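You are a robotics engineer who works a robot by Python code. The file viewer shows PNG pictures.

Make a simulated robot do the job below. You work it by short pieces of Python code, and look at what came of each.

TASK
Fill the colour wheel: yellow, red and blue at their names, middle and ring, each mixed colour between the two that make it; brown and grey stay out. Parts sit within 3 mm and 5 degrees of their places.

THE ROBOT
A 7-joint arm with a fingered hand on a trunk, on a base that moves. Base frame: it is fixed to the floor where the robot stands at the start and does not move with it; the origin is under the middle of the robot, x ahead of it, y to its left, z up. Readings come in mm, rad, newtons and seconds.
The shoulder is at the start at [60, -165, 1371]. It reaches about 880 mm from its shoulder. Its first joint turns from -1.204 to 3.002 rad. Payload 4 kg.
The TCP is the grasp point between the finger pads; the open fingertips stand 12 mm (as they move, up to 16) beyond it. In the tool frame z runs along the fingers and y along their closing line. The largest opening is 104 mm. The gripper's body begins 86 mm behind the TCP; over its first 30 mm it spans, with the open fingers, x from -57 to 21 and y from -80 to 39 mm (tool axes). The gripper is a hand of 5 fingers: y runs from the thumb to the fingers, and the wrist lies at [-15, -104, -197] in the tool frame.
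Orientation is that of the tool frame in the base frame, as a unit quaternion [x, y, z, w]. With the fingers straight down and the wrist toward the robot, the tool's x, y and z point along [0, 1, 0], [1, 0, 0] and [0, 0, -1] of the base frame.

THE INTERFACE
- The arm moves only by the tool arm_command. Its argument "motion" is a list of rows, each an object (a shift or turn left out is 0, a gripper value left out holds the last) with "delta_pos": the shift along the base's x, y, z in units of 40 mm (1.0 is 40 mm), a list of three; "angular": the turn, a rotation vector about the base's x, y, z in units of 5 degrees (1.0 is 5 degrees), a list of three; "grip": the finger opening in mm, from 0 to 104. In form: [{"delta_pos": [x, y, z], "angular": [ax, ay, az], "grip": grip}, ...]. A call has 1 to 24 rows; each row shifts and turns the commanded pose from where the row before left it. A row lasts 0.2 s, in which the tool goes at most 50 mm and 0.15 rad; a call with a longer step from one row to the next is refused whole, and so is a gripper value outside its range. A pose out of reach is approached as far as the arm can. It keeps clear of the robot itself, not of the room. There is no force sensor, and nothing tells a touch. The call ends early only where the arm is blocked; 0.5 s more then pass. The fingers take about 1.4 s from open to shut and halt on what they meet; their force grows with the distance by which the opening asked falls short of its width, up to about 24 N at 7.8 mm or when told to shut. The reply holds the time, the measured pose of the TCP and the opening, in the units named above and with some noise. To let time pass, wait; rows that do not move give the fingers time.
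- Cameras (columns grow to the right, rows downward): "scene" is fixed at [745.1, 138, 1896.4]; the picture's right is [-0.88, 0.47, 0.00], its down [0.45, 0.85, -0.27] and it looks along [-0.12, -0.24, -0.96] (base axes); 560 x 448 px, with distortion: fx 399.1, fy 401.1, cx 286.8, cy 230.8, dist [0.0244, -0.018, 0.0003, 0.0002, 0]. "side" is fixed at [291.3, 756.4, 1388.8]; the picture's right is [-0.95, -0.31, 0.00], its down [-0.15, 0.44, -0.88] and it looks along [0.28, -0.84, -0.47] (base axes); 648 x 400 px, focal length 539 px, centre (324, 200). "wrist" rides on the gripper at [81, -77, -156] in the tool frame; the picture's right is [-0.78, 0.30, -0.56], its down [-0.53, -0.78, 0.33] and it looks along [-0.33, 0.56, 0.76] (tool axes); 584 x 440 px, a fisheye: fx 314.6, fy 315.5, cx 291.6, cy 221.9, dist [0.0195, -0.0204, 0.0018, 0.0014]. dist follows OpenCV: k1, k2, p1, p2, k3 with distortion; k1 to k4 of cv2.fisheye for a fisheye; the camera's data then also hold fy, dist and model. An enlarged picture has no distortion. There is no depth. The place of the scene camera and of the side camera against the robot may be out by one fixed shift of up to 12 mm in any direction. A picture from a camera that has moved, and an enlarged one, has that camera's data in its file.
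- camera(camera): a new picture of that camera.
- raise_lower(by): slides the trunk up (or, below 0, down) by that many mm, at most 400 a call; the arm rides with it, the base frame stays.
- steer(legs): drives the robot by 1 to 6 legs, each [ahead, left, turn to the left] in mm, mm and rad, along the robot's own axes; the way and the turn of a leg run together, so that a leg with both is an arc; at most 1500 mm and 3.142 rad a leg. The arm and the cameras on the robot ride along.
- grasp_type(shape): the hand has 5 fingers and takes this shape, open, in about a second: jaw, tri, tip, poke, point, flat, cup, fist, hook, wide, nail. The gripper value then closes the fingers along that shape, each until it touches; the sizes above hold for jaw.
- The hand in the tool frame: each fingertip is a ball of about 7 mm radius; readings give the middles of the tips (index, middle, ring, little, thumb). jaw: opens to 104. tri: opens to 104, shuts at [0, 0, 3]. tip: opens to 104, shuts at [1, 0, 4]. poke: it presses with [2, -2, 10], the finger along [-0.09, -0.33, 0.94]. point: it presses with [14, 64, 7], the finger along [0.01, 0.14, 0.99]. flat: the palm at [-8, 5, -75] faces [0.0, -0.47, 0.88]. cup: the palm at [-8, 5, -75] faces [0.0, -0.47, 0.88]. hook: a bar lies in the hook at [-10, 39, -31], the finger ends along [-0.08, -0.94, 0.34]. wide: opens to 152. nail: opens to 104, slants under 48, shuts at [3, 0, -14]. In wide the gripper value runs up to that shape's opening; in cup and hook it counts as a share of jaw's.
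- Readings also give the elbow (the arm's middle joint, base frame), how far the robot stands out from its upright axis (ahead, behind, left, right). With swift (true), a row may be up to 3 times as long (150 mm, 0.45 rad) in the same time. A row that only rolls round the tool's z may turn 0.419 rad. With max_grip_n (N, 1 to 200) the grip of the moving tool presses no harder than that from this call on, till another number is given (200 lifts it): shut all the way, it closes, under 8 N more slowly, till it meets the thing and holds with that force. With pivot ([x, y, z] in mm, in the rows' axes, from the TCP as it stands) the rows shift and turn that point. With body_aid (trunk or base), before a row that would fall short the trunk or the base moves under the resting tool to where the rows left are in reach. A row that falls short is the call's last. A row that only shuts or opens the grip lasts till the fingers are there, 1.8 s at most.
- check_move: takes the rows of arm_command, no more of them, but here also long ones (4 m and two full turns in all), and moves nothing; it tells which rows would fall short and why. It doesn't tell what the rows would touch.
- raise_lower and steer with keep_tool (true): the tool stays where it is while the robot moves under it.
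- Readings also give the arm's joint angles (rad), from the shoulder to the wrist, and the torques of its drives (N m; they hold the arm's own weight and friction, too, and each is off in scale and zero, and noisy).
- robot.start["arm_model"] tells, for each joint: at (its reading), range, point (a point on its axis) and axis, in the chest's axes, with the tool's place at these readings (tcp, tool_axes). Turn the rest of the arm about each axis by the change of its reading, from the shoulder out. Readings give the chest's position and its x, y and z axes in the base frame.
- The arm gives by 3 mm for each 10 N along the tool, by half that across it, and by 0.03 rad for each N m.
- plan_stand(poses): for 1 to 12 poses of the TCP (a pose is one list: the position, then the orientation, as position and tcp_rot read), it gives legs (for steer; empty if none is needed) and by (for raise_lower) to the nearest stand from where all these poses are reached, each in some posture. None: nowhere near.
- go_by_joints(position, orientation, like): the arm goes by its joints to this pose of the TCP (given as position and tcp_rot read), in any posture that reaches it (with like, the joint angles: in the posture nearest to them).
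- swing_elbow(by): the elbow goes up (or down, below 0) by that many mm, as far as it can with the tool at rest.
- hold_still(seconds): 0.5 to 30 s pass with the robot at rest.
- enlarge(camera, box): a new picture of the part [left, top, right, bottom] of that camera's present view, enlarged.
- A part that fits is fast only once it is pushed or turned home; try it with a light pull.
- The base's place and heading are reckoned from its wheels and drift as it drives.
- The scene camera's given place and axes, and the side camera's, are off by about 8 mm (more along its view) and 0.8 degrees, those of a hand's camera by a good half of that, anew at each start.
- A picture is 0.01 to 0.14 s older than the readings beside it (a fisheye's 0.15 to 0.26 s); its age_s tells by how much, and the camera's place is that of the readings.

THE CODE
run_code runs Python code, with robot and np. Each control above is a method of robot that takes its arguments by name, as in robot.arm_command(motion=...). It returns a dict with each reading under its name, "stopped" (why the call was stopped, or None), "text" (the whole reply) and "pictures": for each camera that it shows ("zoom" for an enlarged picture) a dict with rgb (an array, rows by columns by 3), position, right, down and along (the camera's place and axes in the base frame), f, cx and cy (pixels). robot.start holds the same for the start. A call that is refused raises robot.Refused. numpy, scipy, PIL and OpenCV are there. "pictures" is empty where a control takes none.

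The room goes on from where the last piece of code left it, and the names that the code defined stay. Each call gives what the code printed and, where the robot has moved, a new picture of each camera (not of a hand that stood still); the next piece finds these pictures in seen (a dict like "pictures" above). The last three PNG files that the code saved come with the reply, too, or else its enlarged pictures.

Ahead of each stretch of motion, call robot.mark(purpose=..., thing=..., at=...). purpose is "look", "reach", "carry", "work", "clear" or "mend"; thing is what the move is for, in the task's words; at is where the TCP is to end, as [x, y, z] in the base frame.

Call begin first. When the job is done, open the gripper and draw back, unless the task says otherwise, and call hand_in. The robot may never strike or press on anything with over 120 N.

Request:
begin()

```text
The code runs in /workdir/runs/start0.
time: 0.0
position: [319.9, -320.0, 1029.6]
tcp_rot: [0.708, 0.707, 0.0, -0.001]
gripper_width: 103.6
shape: jaw
fingertips: [[6.3, 58.0, 3.7], [-11.5, 58.4, 3.7], [-27.6, 58.7, 0.1], [-43.5, 56.5, -19.5], [0.4, -58.1, 1.8]]
joint angles: [-0.466, 0.349, 0.592, 2.428, 0.681, -1.452, -0.086]
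joint torques: [0.91, 5.64, 2.3, 5.48, 0.09, 0.64, -0.03]
elbow: [-69.3, -293.2, 1083.9]
trunk travel left (down, up): [-866.0, 44.0]
robot x, y, heading: [0.3, -1.4, 0.005]
stands out: [396.0, 240.0, 240.0, 382.0]
chest position: [0.5, -4.3, 1370.6]
chest axes: [[1.0, 0.0, -0.0002], [0.0, 1.0, 0.0028], [0.0002, -0.0028, 1.0]]
at 0 s; pictures: scene, wrist, side
```

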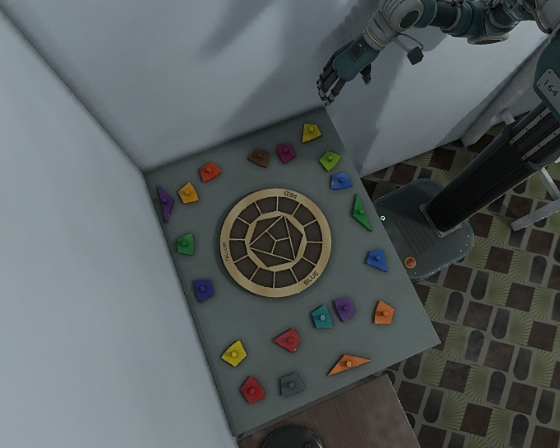

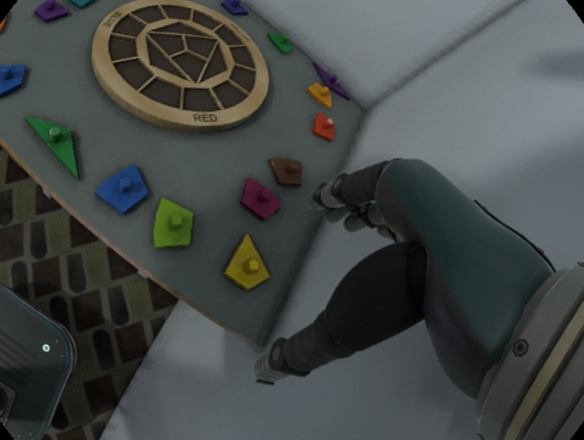

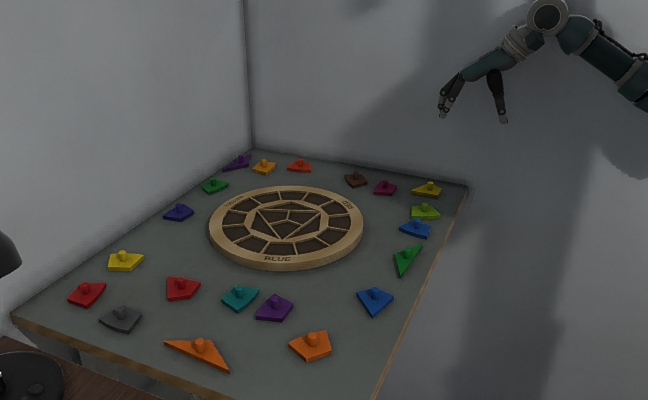

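```python
import pprint
print({k:(v if k not in('pictures','text') else None) for k,v in robot.start.items()})
for k,v in robot.start['pictures'].items():
    print(k,{a:b for a,b in v.items() if a!='rgb'})
from PIL import Image
r=robot.enlarge(camera='scene',box=[200,170,350,310])
print(r['text'])
z=r['pictures']['zoom']; print({a:b for a,b in z.items() if a!='rgb'}, z['rgb'].shape)
Image.fromarray(z['rgb']).save('a.png')
r=robot.enlarge(camera='scene',box=[130,90,450,440])
z=r['pictures']['zoom']; print({a:b for a,b in z.items() if a!='rgb'}, z['rgb'].shape)
Image.fromarray(z['rgb']).save('b.png')
```

```text
{'stopped': None, 'text': None, 'time': 0.0, 'position': [319.9, -320.0, 1029.6], 'tcp_rot': [0.708, 0.707, 0.0, -0.001], 'gripper_width': 103.6, 'shape': 'jaw', 'fingertips': [[6.3, 58.0, 3.7], [-11.5, 58.4, 3.7], [-27.6, 58.7, 0.1], [-43.5, 56.5, -19.5], [0.4, -58.1, 1.8]], 'joint angles': [-0.466, 0.349, 0.592, 2.428, 0.681, -1.452, -0.086], 'joint torques': [0.91, 5.64, 2.3, 5.48, 0.09, 0.64, -0.03], 'elbow': [-69.3, -293.2, 1083.9], 'trunk travel left (down, up)': [-866.0, 44.0], 'robot x, y, heading': [0.3, -1.4, 0.005], 'stands out': [396.0, 240.0, 240.0, 382.0], 'chest position': [0.5, -4.3, 1370.6], 'chest axes': [[1.0, 0.0, -0.0002], [0.0, 1.0, 0.0028], [0.0002, -0.0028, 1.0]], 'pictures': None, 'arm_model': {'at': [-0.46635, 0.34941, 0.59184, 2.42758, 0.68085, -1.45299, -0.08587], 'range': [[-1.15192, 2.96706], [-0.40143, 2.56563], [-2.56563, 2.56563], [0.03491, 2.51327], [-2.86234, 2.86234], [-2.00713, 2.00713], [-3.00197, 3.00197]], 'point': [[59.8, -91.2, 0.2], [59.8, -161.2, 0.4], [16.7, -196.3, -85.1], [-67.3, -288.9, -288.7], [27.9, -309.8, -251.3], [215.2, -327.9, -142.1], [248.3, -328.1, -186.0]], 'axis': [[0.0, -1.0, 0.0028], [-0.8933, 0.0013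, 0.4494], [-0.4223, -0.3448, -0.8384], [-0.3707, -0.7783, 0.5068], [0.8608, -0.0831, 0.502], [-0.0686, -0.9965, -0.0473], [0.602, -0.0035, -0.7985]], 'slides': [False, False, False, False, False, False, False], 'tcp': [319.7, -313.8, -339.3], 'tool_axes': [[0.0, 1.0, -0.0044], [1.0, 0.0, 0.0002], [0.0002, -0.0044, -1.0]]}}
scene {'position': array([ 745.1,  138. , 1896.4]), 'right': array([-0.8842,  0.4672,  0.    ]), 'down': array([ 0.4502,  0.8521, -0.2668]), 'along': array([-0.1246, -0.2359, -0.9638]), 'f': 399.1, 'cx': 286.8, 'cy': 230.8, 'fy': 401.1, 'dist': array([ 0.0244, -0.018 ,  0.0003,  0.0002,  0.    ]), 'model': 'radial', 'age_s': 0.116}
wrist {'position': array([ 242.4, -239.4, 1185. ]), 'right': array([ 0.2973, -0.7763,  0.5558]), 'down': array([-0.7768, -0.5352, -0.3318]), 'along': array([ 0.555 , -0.3331, -0.7622]), 'f': 314.6, 'cx': 291.6, 'cy': 221.9, 'fy': 315.5, 'dist': array([ 0.0195, -0.0204,  0.0018,  0.0014]), 'model': 'fisheye', 'age_s': 0.167}
side {'position': array([ 291.3,  756.4, 1388.8]), 'right': array([-0.9498, -0.3129,  0.    ]), 'down': array([-0.1466,  0.4448, -0.8836]), 'along': array([ 0.2765, -0.8392, -0.4683]), 'f': 538.9, 'cx': 324.0, 'cy': 200.0, 'age_s': 0.115}
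3.20 times; it has an f, cx and cy of its own
{'position': array([ 745.1,  138. , 1896.4]), 'right': array([-0.8842,  0.4672,  0.    ]), 'down': array([ 0.4502,  0.8521, -0.2668]), 'along': array([-0.1246, -0.2359, -0.9638]), 'f': 1277.0, 'cx': 317.6, 'cy': 193.4, 'age_s': 0.116} (445, 560, 3)
{'position': array([ 745.1,  138. , 1896.4]), 'right': array([-0.8842,  0.4672,  0.    ]), 'down': array([ 0.4502,  0.8521, -0.2668]), 'along': array([-0.1246, -0.2359, -0.9638]), 'f': 512.8, 'cx': 275.9, 'cy': 179.5, 'age_s': 0.116} (445, 560, 3)
at 0 s; pictures: a.png, b.png
```

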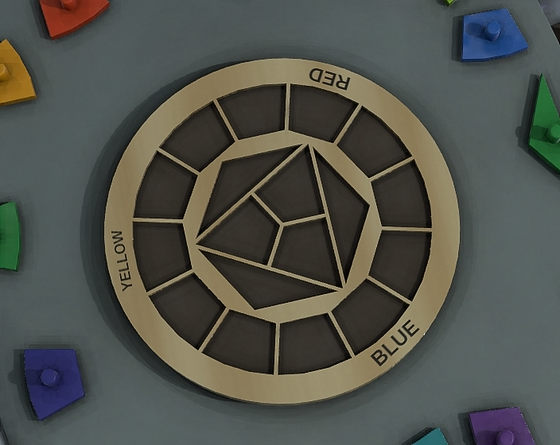

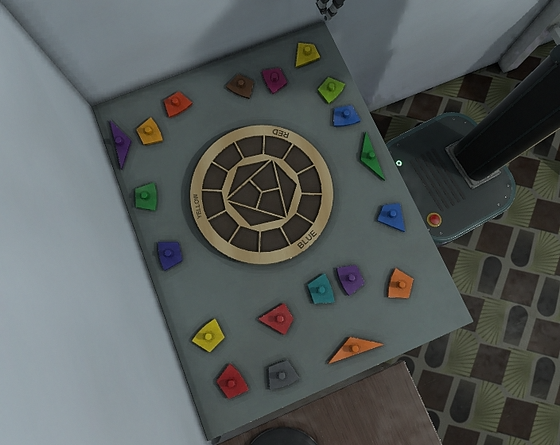

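```python
import cv2, pickle, os
Z={'scene':[], 'side':[]}
for x0 in range(140,440,70):
    for y0 in range(105,420,55):
        box=[x0,y0,x0+93,y0+74]
        if box[3]>448: continue
        try:
            r=robot.enlarge(camera='scene',box=box)
            Z['scene'].append(r['pictures']['zoom'])
        except Exception as e: print(box,e)
print(r['text'], len(Z['scene']))
for x0 in range(50,440,80):
    for y0 in range(145,380,48):
        box=[x0,y0,x0+108,min(400,y0+66)]
        try:
            r=robot.enlarge(camera='side',box=box)
            Z['side'].append(r['pictures']['zoom'])
        except Exception as e: print(box,e)
print(r['text'], len(Z['side']), r['pictures']['zoom']['rgb'].shape)
print([(round(z['f']),z['cx'],z['cy']) for z in Z['scene']])
print([(round(z['f']),z['cx'],z['cy']) for z in Z['side']])
r=robot.enlarge(camera='side',box=[200,175,375,283])
Image.fromarray(r['pictures']['zoom']['rgb']).save('a.png')
r=robot.enlarge(camera='side',box=[230,280,338,346])
Image.fromarray(r['pictures']['zoom']['rgb']).save('b.png')
r=robot.enlarge(camera='side',box=[420,40,540,130])
Image.fromarray(r['pictures']['zoom']['rgb']).save('c.png')
```

```text
6.07 times; it has an f, cx and cy of its own 25
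6.00 times; it has an f, cx and cy of its own 25 (400, 648, 3)
[(2412, 884.3, 755.3), (2414, 885.1, 425.7), (2414, 885.1, 95.0), (2412, 884.3, -234.4), (2412, 883.8, -562.8), (2405, 462.5, 754.1), (2405, 462.5, 425.2), (2405, 462.5, 95.8), (2405, 462.5, -233.5), (2407, 462.4, -561.9), (2405, 40.9, 754.1), (2405, 40.9, 425.2), (2405, 40.9, 95.8), (2405, 40.9, -233.2), (2410, 41.0, -562.9), (2414, -381.4, 755.6), (2416, -382.2, 425.9), (2416, -382.2, 95.0), (2414, -381.4, -234.4), (2414, -380.4, -563.3), (2420, -803.6, 755.9), (2420, -804.1, 425.9), (2423, -805.6, 95.0), (2423, -804.9, -235.3), (2423, -803.6, -564.6)]
[(3233, 1644.0, 332.0), (3233, 1644.0, 44.0), (3233, 1644.0, -244.0), (3233, 1644.0, -532.0), (3233, 1644.0, -800.0), (3233, 1164.0, 332.0), (3233, 1164.0, 44.0), (3233, 1164.0, -244.0), (3233, 1164.0, -532.0), (3233, 1164.0, -800.0), (3233, 684.0, 332.0), (3233, 684.0, 44.0), (3233, 684.0, -244.0), (3233, 684.0, -532.0), (3233, 684.0, -800.0), (3233, 204.0, 332.0), (3233, 204.0, 44.0), (3233, 204.0, -244.0), (3233, 204.0, -532.0), (3233, 204.0, -800.0), (3233, -276.0, 332.0), (3233, -276.0, 44.0), (3233, -276.0, -244.0), (3233, -276.0, -532.0), (3233, -276.0, -800.0)]
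at 0 s; pictures: a.png, b.png, c.png
```

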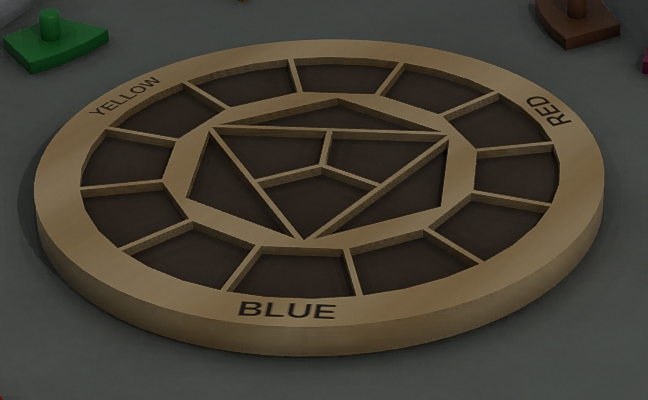

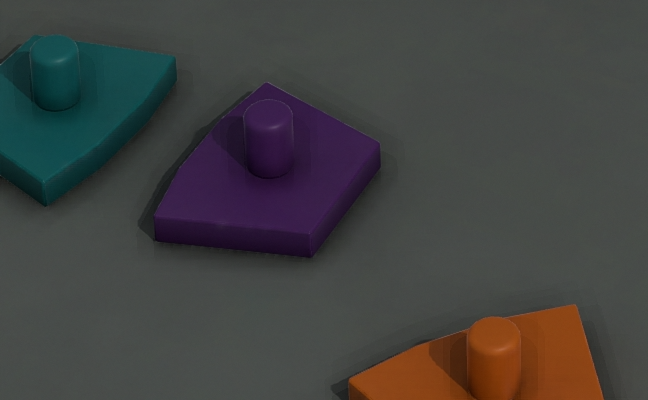

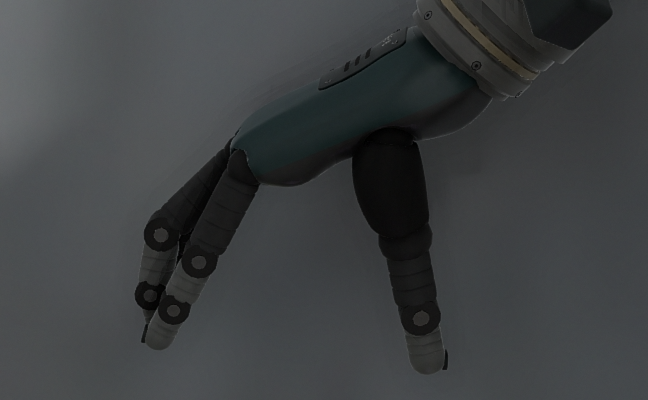

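```python
lib=r'''
import numpy as np, cv2
from PIL import Image
from scipy.spatial.transform import Rotation as Rot
from scipy.optimize import least_squares
def camR(c): return np.array([c['right'],c['down'],c['along']],float)
def proj(c,P):
    P=np.asarray(P,float); q=(P-np.asarray(c['position']))@camR(c).T
    x=q[...,0]/q[...,2]; y=q[...,1]/q[...,2]
    m=c.get('model'); fy=c.get('fy',c['f'])
    if m=='fisheye':
        k=c['dist']; r=np.hypot(q[...,0],q[...,1]); th=np.arctan2(r,q[...,2])
        td=th*(1+k[0]*th**2+k[1]*th**4+k[2]*th**6+k[3]*th**8); s=td/np.maximum(r,1e-9)
        x=q[...,0]*s; y=q[...,1]*s
    elif m=='radial':
        k1,k2,p1,p2,k3=c['dist']; r2=x*x+y*y; g=1+k1*r2+k2*r2**2+k3*r2**3
        x,y=x*g+2*p1*x*y+p2*(r2+2*x*x), y*g+p1*(r2+2*y*y)+2*p2*x*y
    return np.stack([c['f']*x+c['cx'],fy*y+c['cy']],-1)
def ray(c,uv):
    uv=np.asarray(uv,float); fy=c.get('fy',c['f'])
    x=(uv[...,0]-c['cx'])/c['f']; y=(uv[...,1]-c['cy'])/fy
    m=c.get('model')
    if m=='fisheye':
        k=c['dist']; td=np.hypot(x,y); th=td.copy()
        for i in range(20): th=td/(1+k[0]*th**2+k[1]*th**4+k[2]*th**6+k[3]*th**8)
        s=np.sin(th)/np.maximum(td,1e-9); d=np.stack([x*s,y*s,np.cos(th)],-1)
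    else:
        if m=='radial':
            k1,k2,p1,p2,k3=c['dist']; x0,y0=x,y
            for i in range(20):
                r2=x*x+y*y; g=1+k1*r2+k2*r2**2+k3*r2**3
                x,y=(x0-2*p1*x*y-p2*(r2+2*x*x))/g,(y0-p1*(r2+2*y*y)-2*p2*x*y)/g
        d=np.stack([x,y,np.ones_like(x)],-1)
    d=d@camR(c); return d/np.linalg.norm(d,axis=-1,keepdims=True)
def onz(c,uv,z):
    d=ray(c,uv); p=np.asarray(c['position']); t=(z-p[2])/d[...,2]; return p+d*t[...,None]
def tri(obs):
    A=np.zeros((3,3)); b=np.zeros(3)
    for c,uv in obs:
        d=ray(c,uv); M=np.eye(3)-np.outer(d,d); A+=M; b+=M@np.asarray(c['position'])
    P=np.linalg.solve(A,b)
    return P,[float(np.linalg.norm(np.cross(P-c['position'],ray(c,uv)))) for c,uv in obs]
'''
open('lib.py','w').write(lib); exec(lib)
S=robot.start['pictures']
# table corners
for name,a,b,w in [('far right',(145,174),(253,149),(368,110)),('near right',(324,105),(468,186),(263,347)),('far left',(231,437),(10,314),None),('yellow knob',(311,131),(430,183),(254,266)),('green tri knob',(359,212),(406,252),(56,132)),('red apex',(283.5,218),(321,209),(198,82))]:
    print(name,tri([(S['scene'],a),(S['side'],b)]))
    if w: print('   ',tri([(S['scene'],a),(S['wrist'],w)]),tri([(S['side'],b),(S['wrist'],w)]))
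```

```text
far right (array([ 890.57274312, -460.03700105,  832.63389467]), [2.1800189146361997, 2.1800189146361775])
    (array([ 888.17987372, -465.62059319,  837.45147131]), [6.118375450297296, 6.118375450297208]) (array([ 901.91489488, -475.74586486,  828.51124581]), [3.973766162152488, 3.973766162152434])
near right (array([ 324.15076321, -418.34095815,  829.21109435]), [0.5606902454582029, 0.5606902454581452])
    (array([ 319.52087571, -424.18379118,  819.05328969]), [0.24080183647315923, 0.24080183647309528]) (array([ 321.45545312, -421.48209928,  826.39221612]), [3.3965726276432444, 3.3965726276432755])
far left (array([970.48520903, 272.25822453, 827.9862916 ]), [4.834864108040786, 4.834864108040984])
yellow knob (array([ 406.92107082, -349.26011262,  855.45697118]), [1.8378711496607412, 1.8378711496606122])
    (array([ 403.23799461, -360.23927205,  838.38896317]), [3.5536260254416314, 3.553626025441791]) (array([ 403.39810011, -361.29672614,  848.80350966]), [3.6037145365005645, 3.6037145365005427])
green tri knob (array([407.21482431, -73.65332728, 844.30597756]), [0.017594901867287755, 0.017594901867262248])
    (array([404.76933898, -69.31577366, 847.52836473]), [5.065726529105179, 5.065726529105029]) (array([403.8367213 , -65.67125173, 848.4325042 ]), [2.4864543935879997, 2.4864543935880477])
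red apex (array([ 599.87048281, -153.31608832,  858.19650786]), [2.379116911960253, 2.379116911960315])
    (array([ 601.62466806, -157.94127958,  847.63406263]), [2.989222034673195, 2.9892220346731886]) (array([ 599.4223356 , -161.83188933,  853.27264589]), [1.4209828701521512, 1.4209828701520102])
at 0 s; pictures: none, as the robot has not moved
```

```python
lib2=r'''
def ortho(cams,z,x0,x1,y0,y1,s):
    # image: columns along +x, rows along -y ; s px per mm
    xs=x0+(np.arange(int((x1-x0)*s))+0.5)/s; ys=y1-(np.arange(int((y1-y0)*s))+0.5)/s
    X,Y=np.meshgrid(xs,ys); P=np.stack([X,Y,np.full_like(X,z)],-1)
    acc=np.zeros(X.shape+(3,)); W=np.zeros(X.shape)
    for c in cams:
        uv=proj(c,P).astype(np.float32); h,w=c['rgb'].shape[:2]
        wt=np.clip(np.minimum(np.minimum(uv[...,0],w-1-uv[...,0]),np.minimum(uv[...,1],h-1-uv[...,1])),0,50)
        if wt.max()<=0: continue
        im=cv2.remap(c['rgb'],uv[...,0]-0.5,uv[...,1]-0.5,cv2.INTER_LINEAR)
        acc+=im*wt[...,None]; W+=wt
    return (acc/np.maximum(W,1e-6)[...,None]).astype(np.uint8)
def gam(im,g=0.7): return (255*(im/255.)**g).astype(np.uint8)
def save(im,n): Image.fromarray(im).save(n)
'''
open('lib2.py','w').write(lib2); exec(lib2)
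o=ortho(Z['scene'],838,320,1000,-480,330,1.5); save(gam(o),'a.png')
o=ortho(Z['side'],838,320,1000,-480,330,1.5); save(gam(o),'b.png')
```

```text
at 0 s; pictures: a.png, b.png
```

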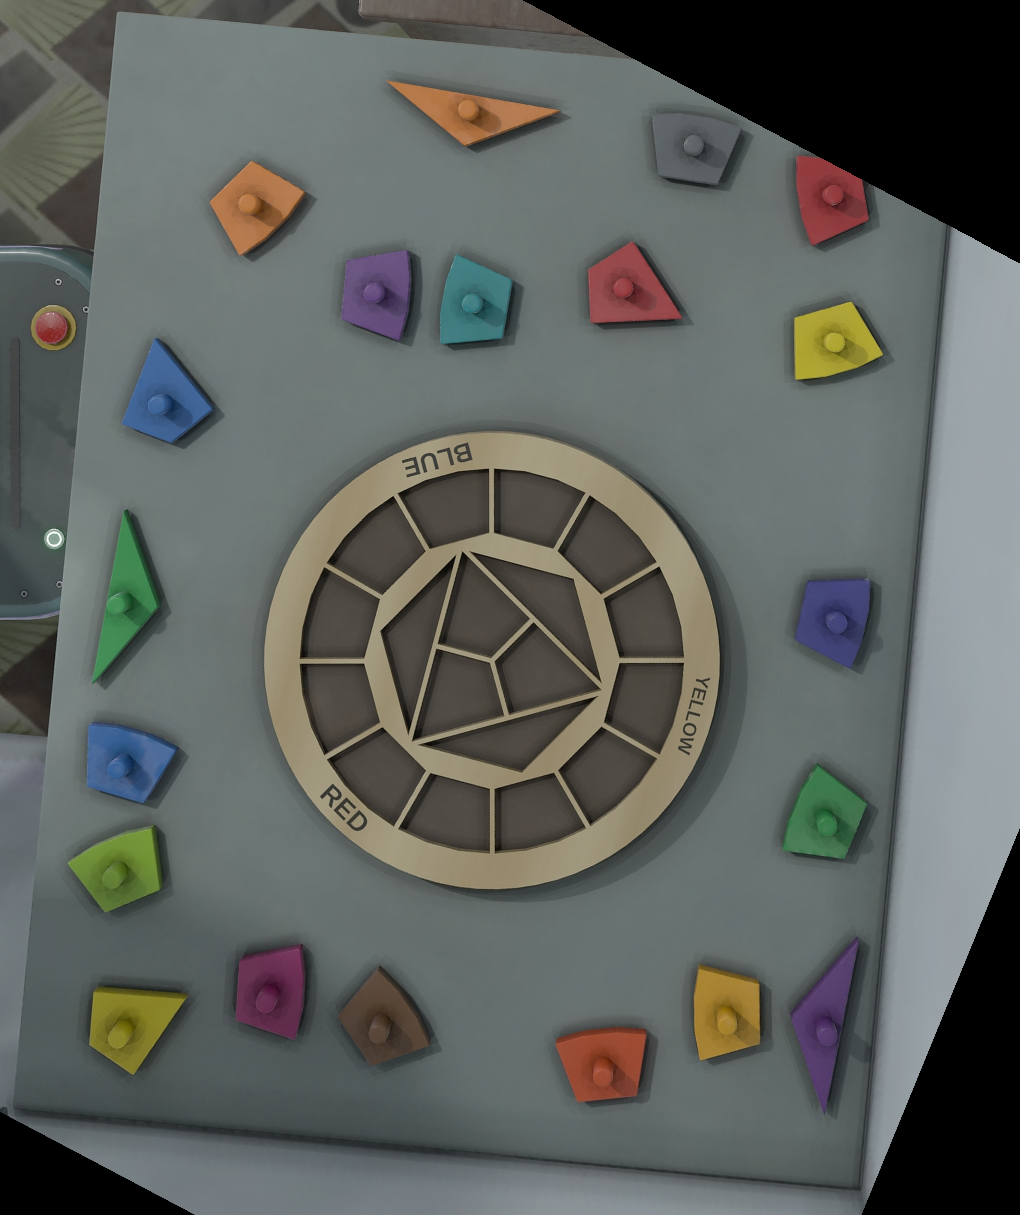

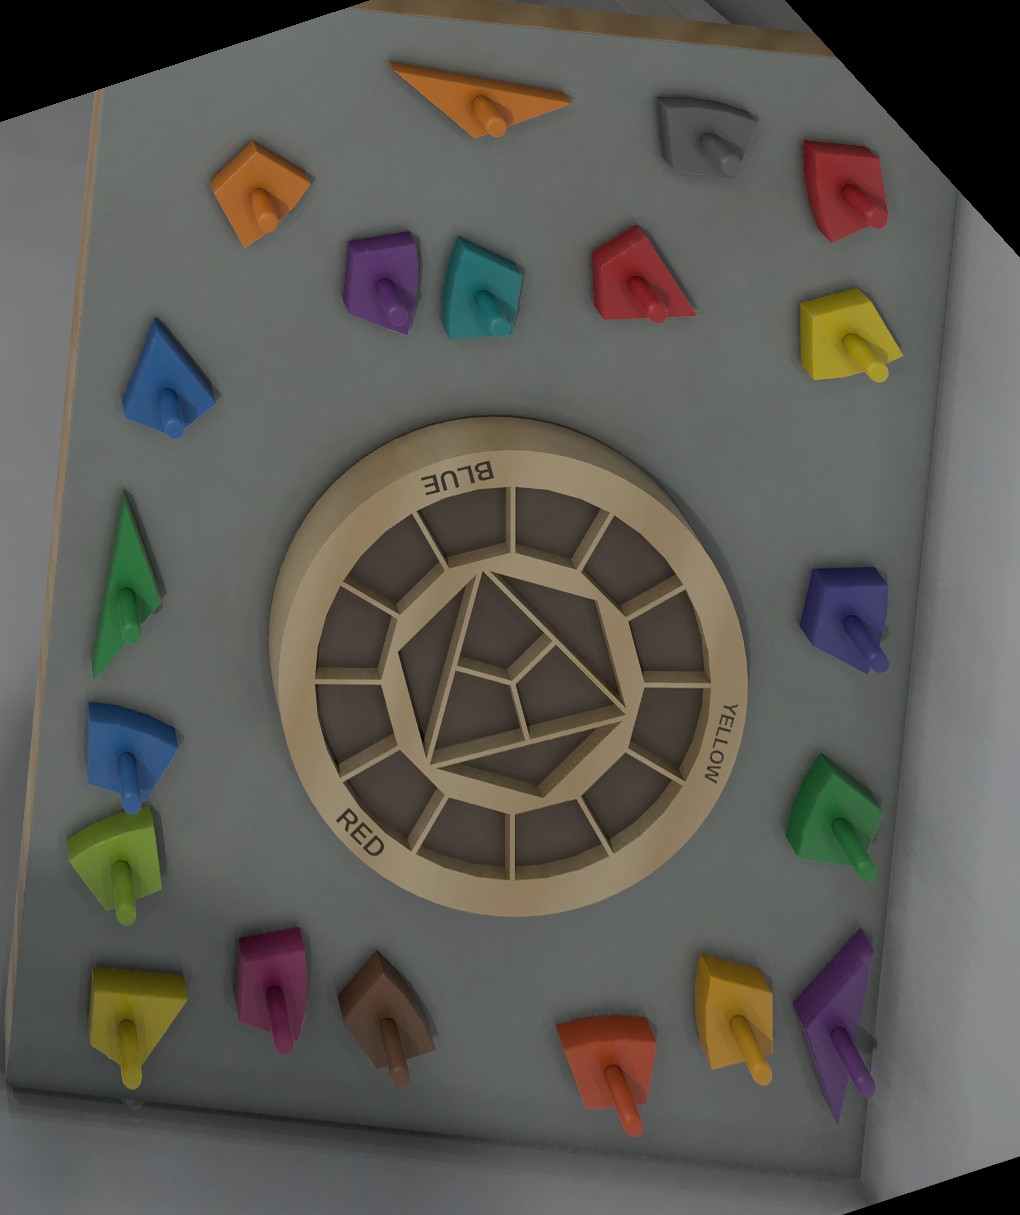

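```python
def zoom(cam,box):
    return robot.enlarge(camera=cam,box=[int(round(b)) for b in box])['pictures']['zoom']
save(gam(zoom('scene',[310,0,560,200])['rgb'],0.6),'a.png')
save(gam(zoom('scene',[310,150,560,448])['rgb'],0.6),'b.png')
save(gam(zoom('wrist',[0,140,330,440])['rgb'],0.5),'c.png')
```

```text
at 0 s; pictures: a.png, b.png, c.png
```

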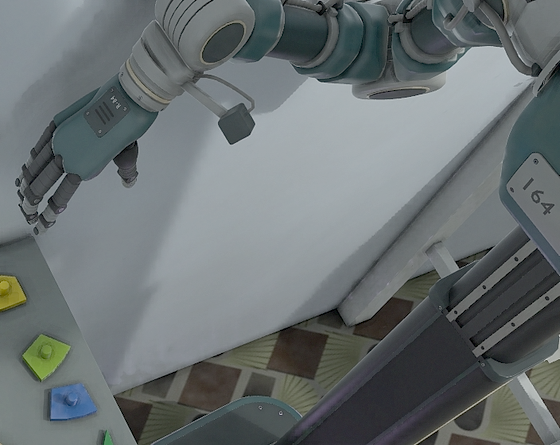

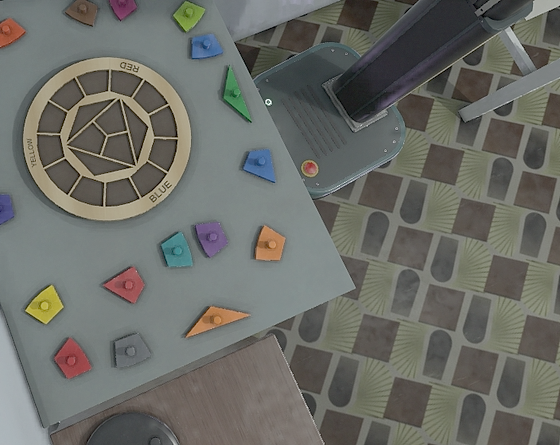

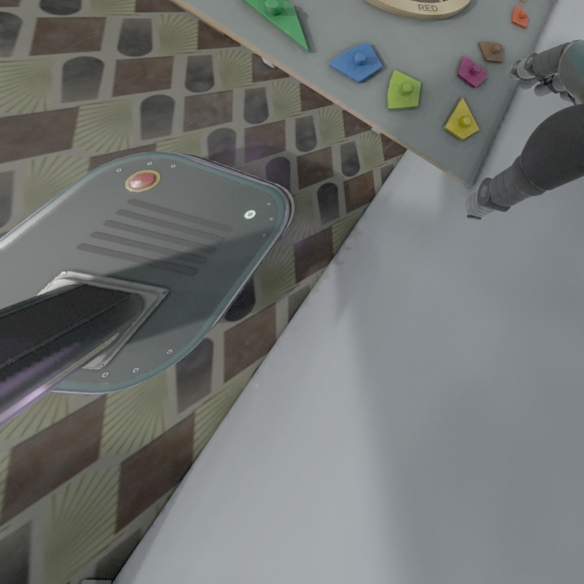

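```python
za=zoom('scene',[310,0,560,200]); zb=zoom('scene',[310,150,560,448]); zc=zoom('wrist',[0,140,330,440])
print('wall floor line',onz(za,[(115,396),(340,305),(350,325)],0).round())
print('wall floor line wrist',onz(zc,[(405,150),(115,582)],0).round())
print('table corners',onz(za,[(35,235)],828).round(),onz(zb,[(355,288),(50,427)],828).round())
print('stool foot',onz(zb,[(465,120)],0).round())
for h in (100,200,300): print('base',h,onz(zb,[(330,42),(405,140),(315,198),(250,75)],h).round())
save(gam(zoom('side',[0,280,200,400])['rgb'],0.5),'a.png')
save(gam(zoom('wrist',[0,140,200,320])['rgb'],0.6),'b.png')
save(gam(zoom('side',[330,170,648,400])['rgb'],0.6),'c.png')
```

```text
wall floor line [[  36. -396.    0.]
 [-547. -347.    0.]
 [-538. -293.    0.]]
wall floor line wrist [[ 501. -431.    0.]
 [-549. -338.    0.]]
table corners [[ 322. -415.  828.]] [[396. 323. 828.]
 [951. 274. 828.]]
stool foot [[-488.  191.    0.]]
base 100 [[-196. -226.  100.]
 [-222.  154.  100.]
 [ 119.  176.  100.]
 [  89. -249.  100.]]
base 200 [[-144. -205.  200.]
 [-168.  153.  200.]
 [ 154.  174.  200.]
 [ 126. -228.  200.]]
base 300 [[ -91. -185.  300.]
 [-114.  152.  300.]
 [ 189.  172.  300.]
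 [ 162. -206.  300.]]
at 0 s; pictures: a.png, b.png, c.png
```

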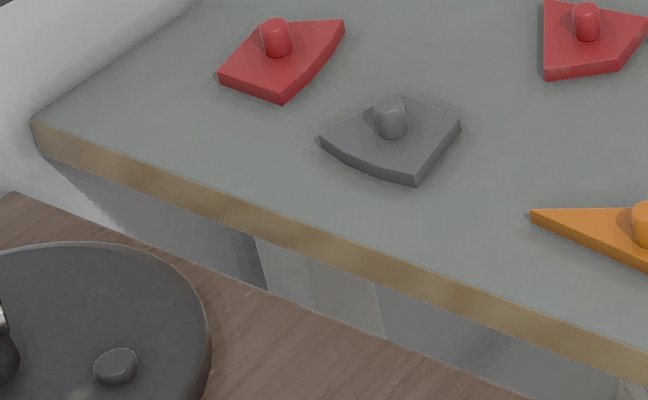

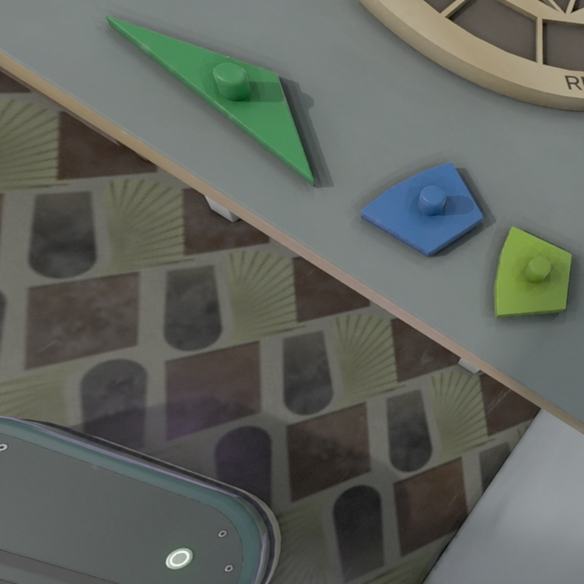

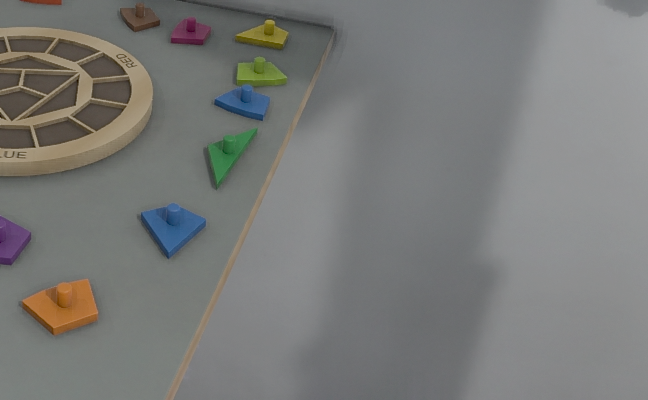

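```python
zd=zoom('wrist',[0,140,200,320])
print('feet',onz(zd,[(232,220),(470,372)],0).round())
print('lamp base',tri([(S['scene'],(291,447)),(S['side'],(15,385))]))
print('lamp head ray',[ (S['side']['position']+t*ray(S['side'],(20,258))).round() for t in (400,500,600,700,800)])
AM=robot.start['arm_model']
lib3=r'''
q0=np.array(AM['at']); PT=np.array(AM['point']); AX=np.array(AM['axis']); AX/=np.linalg.norm(AX,axis=1,keepdims=True)
RG=np.array(AM['range']); TCP0=np.array(AM['tcp']); R0=np.array(AM['tool_axes']).T
u,_,vt=np.linalg.svd(R0); R0=u@vt
def rod(a,t):
    K=np.array([[0,-a[2],a[1]],[a[2],0,-a[0]],[-a[1],a[0],0]]); return np.eye(3)+np.sin(t)*K+(1-np.cos(t))*K@K
def fk(q):
    R=np.eye(3); t=np.zeros(3); pts=[]; axs=[]
    for i in range(7):
        pts.append(R@PT[i]+t); axs.append(R@AX[i])
        Ri=rod(AX[i],q[i]-q0[i]); t=R@(PT[i]-Ri@PT[i])+t; R=R@Ri
    return R@TCP0+t, R@R0, np.array(pts), np.array(axs)
RD=np.array([[0,1,0],[1,0,0],[0,0,-1.]]).T
def Rz(d): return rod(np.array([0,0,1.]),np.radians(d))
def Rpsi(d): return Rz(d)@RD
def ik(p,R,q,it=60,mid=0.0):
    q=np.array(q,float)
    for k in range(it):
        pp,RR,pts,axs=fk(q)
        e=np.r_[(p-pp)/300,Rot.from_matrix(R@RR.T).as_rotvec()]
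        if np.linalg.norm(e)<2e-4 and (mid==0 or k>15): break
        J=np.vstack([np.cross(axs,pp-pts).T/300,axs.T])
        Jp=J.T@np.linalg.inv(J@J.T+1e-3*np.eye(6))
        dq=Jp@e
        if mid and k<=15:
            g=(q-RG.mean(1))/(RG[:,1]-RG[:,0])*2
            dq+=(np.eye(7)-Jp@J)@(-mid*g**3)
        n=np.abs(dq).max()
        if n>0.4: dq*=0.4/n
        q=np.clip(q+dq,RG[:,0]+0.03,RG[:,1]-0.03)
    return q,np.linalg.norm(e)
'''
open('lib3.py','w').write(lib3); exec(lib3)
print(fk(q0)[2].round())
for psi in (-120,-90,-45,0,45,90,135,180):
    q,e=ik(np.array([500,-150,-300.]),Rpsi(psi),q0,100,0.3); print(psi,q.round(2),round(e,4),fk(q)[2][[3,5]].round())
quat=lambda R: Rot.from_matrix(R).as_quat().tolist()
print(robot.plan_stand(poses=[[875,200,860]+quat(Rpsi(20)),[870,-357,860]+quat(Rpsi(-60)),[402,-355,860]+quat(Rpsi(-30)),[428,60,860]+quat(Rpsi(0))])['text'])
```

```text
feet [[ 562.  194.    0.]
 [ 512. -280.    0.]]
lamp base (array([859.13359593, 368.68700128, 809.46326283]), [12.279951221785902, 12.279951221786263])
lamp head ray [array([ 568.,  543., 1193.]), array([ 637.,  490., 1145.]), array([ 706.,  437., 1096.]), array([ 775.,  383., 1047.]), array([844., 330., 998.])]
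[[  60.  -91.    0.]
 [  60. -161.    0.]
 [  17. -196.  -85.]
 [ -67. -289. -289.]
 [  28. -310. -251.]
 [ 215. -328. -142.]
 [ 248. -328. -186.]]
-120 [ 0.63 -0.37  0.25  1.56 -1.4  -1.98  1.47] 0.3857 [[ 263.  -43. -246.]
 [ 544. -107. -105.]]
-90 [ 0.45 -0.37  0.    1.76 -1.16 -1.98  1.11] 0.0663 [[ 216.  -39. -277.]
 [ 486.  -53. -105.]]
-45 [ 0.31 -0.06 -0.2   2.05 -0.56 -1.92  0.68] 0.0 [[ 182. -138. -317.]
 [ 416.  -87. -103.]]
0 [ 0.41  0.66 -0.47  2.14  0.44 -1.59  0.69] 0.0 [[ 186. -362. -244.]
 [ 396. -165. -103.]]
45 [ 0.51  0.87 -0.54  1.97  1.11 -1.23 -0.1 ] 0.0 [[ 186. -416. -187.]
 [ 437. -234. -103.]]
90 [ 0.79  0.84 -0.75  1.66  1.63 -1.41 -1.  ] 0.0 [[ 238. -406. -156.]
 [ 515. -254. -103.]]
135 [ 1.09  0.7  -1.09  1.37  1.83 -1.76 -1.71] 0.0 [[ 304. -368. -116.]
 [ 584. -213. -103.]]
180 [ 1.32  0.56 -1.47  1.27  1.82 -1.96 -2.37] 0.0 [[ 349. -326.  -70.]
 [ 604. -135. -103.]]
legs: [[225.0, 0.0, 0.0], [0.0, 0.0, 0.524]]
by: -100.0
at 0 s; pictures: scene, wrist, side, 066_zoom.png
```

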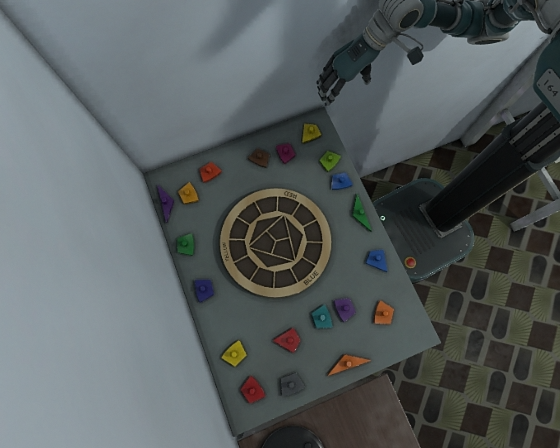

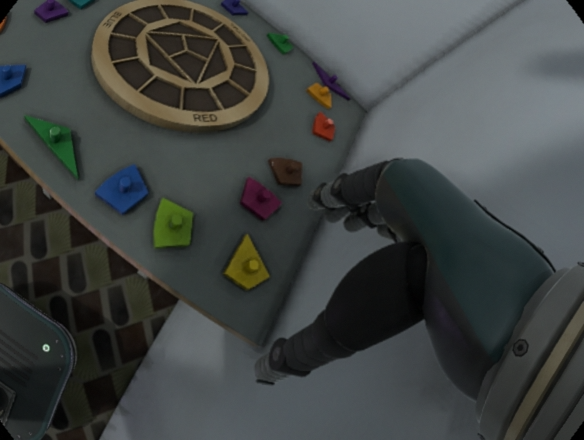

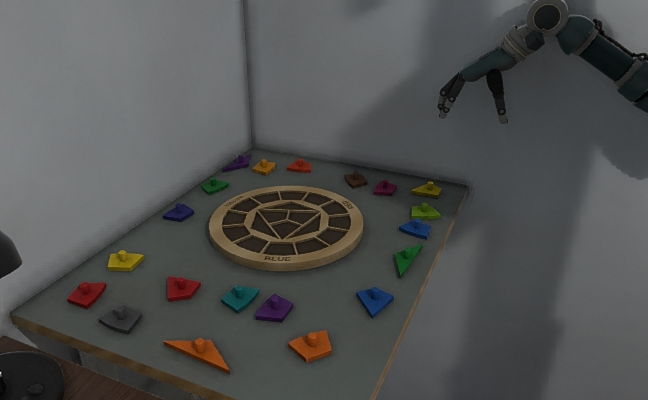

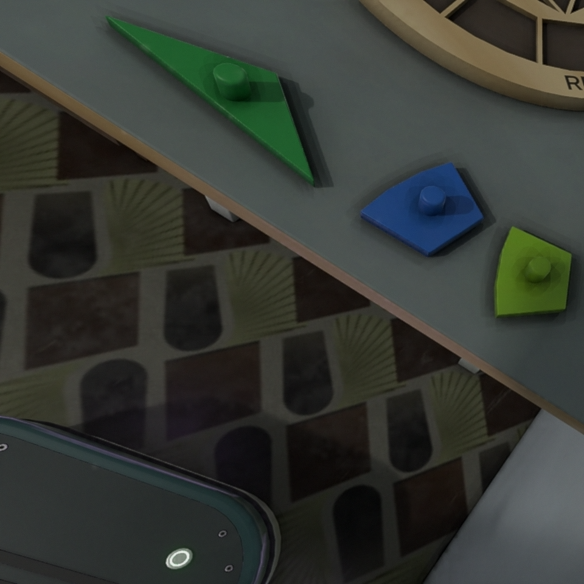

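```python
p,R,pts,axs=fk(np.zeros(7)); print(p.round(1),R.round(3),pts.round(1),axs.round(3),sep='\n')
r=robot.check_move(motion=[{'delta_pos':[5,5,0],'angular':[0,0,0]},{'delta_pos':[8,5,-3],'angular':[0,0,0]}]); print(r['text']); print(r.keys())
save(gam(zoom('scene',[125,150,218,224])['rgb'],0.6),'a.png')
save(gam(zoom('side',[200,120,308,186])['rgb'],0.6),'b.png')
save(gam(zoom('wrist',[290,40,400,150])['rgb'],0.6),'c.png')
```

```text
[  24.7 -148.7 -880.1]
[[-0.     0.799 -0.602]
 [ 1.    -0.002 -0.002]
 [-0.003 -0.602 -0.799]]
[[ 5.980e+01 -9.120e+01  2.000e-01]
 [ 5.980e+01 -1.612e+02  4.000e-01]
 [ 5.980e+01 -1.614e+02 -1.016e+02]
 [ 7.980e+01 -1.621e+02 -3.397e+02]
 [ 5.990e+01 -1.624e+02 -4.421e+02]
 [ 5.990e+01 -1.630e+02 -6.597e+02]
 [ 5.990e+01 -1.632e+02 -7.147e+02]]
[[ 0.    -1.     0.003]
 [-1.     0.    -0.   ]
 [ 0.    -0.003 -1.   ]
 [-0.    -1.     0.003]
 [ 0.    -0.003 -1.   ]
 [-0.    -1.     0.003]
 [ 0.    -0.003 -1.   ]]
would fall short: row 2 (row 2: the arm is stretched; short by 103.0 mm and 0.0 rad; no clear posture reaches the last pose from here; it does with the base 200.0 mm ahead and 0.0 to the left; with body_aid the robot looks for a place from which the rows are in reach)
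fingertips at the last pose, as now bent (base frame): [[898.0, 88.0, 907.0], [899.0, 71.0, 906.0], [899.0, 54.0, 910.0], [897.0, 39.0, 929.0], [781.0, 82.0, 908.0]]
dict_keys(['stopped', 'text', 'would fall short', 'fingertips at the last pose, as now bent (base frame)', 'pictures'])
at 0 s; pictures: scene, wrist, side, a.png, b.png, c.png
```

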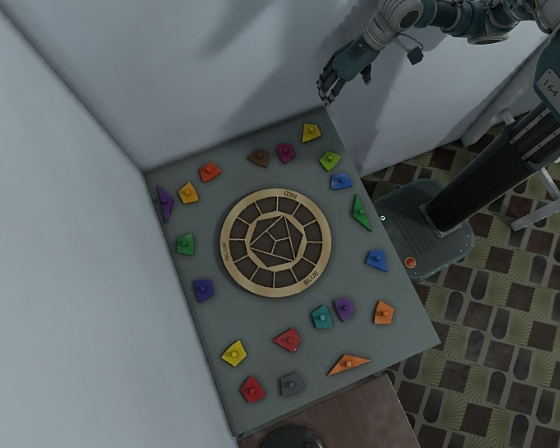

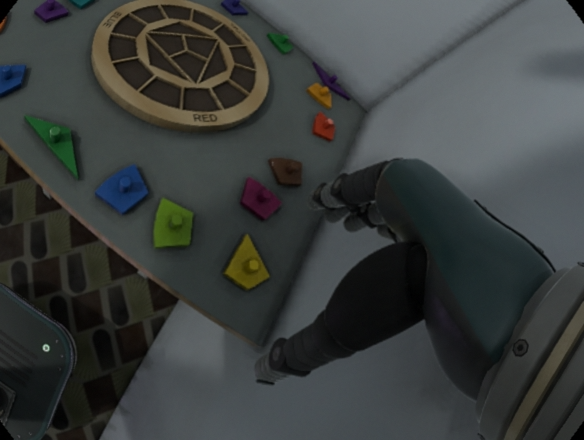

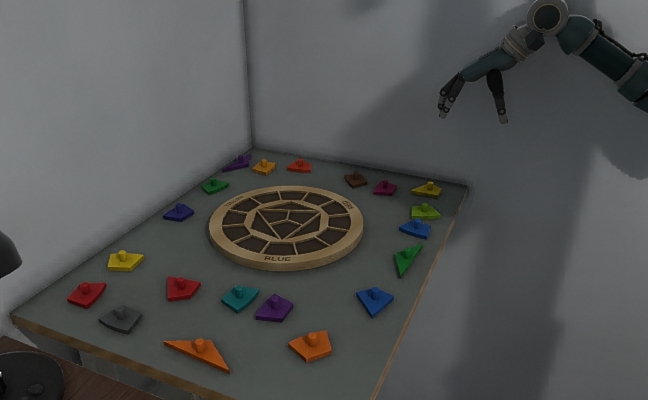

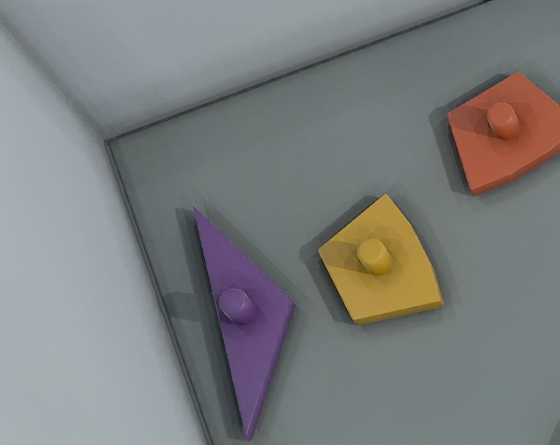

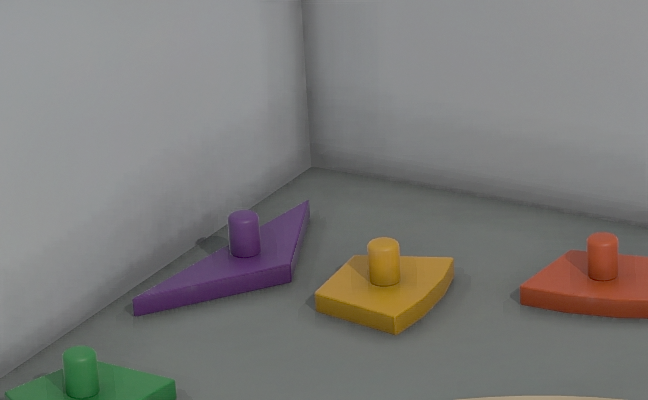

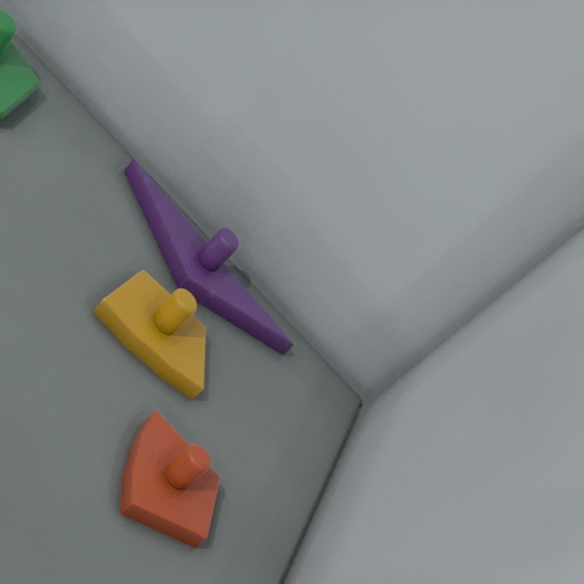

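```python
o=ortho(Z['scene'],848,490,810,-265,55,4); save(gam(o),'a.png')
o=ortho(Z['scene'],838,520,800,90,300,5); save(gam(o),'b.png')
```

```text
at 0 s; pictures: a.png, b.png
```

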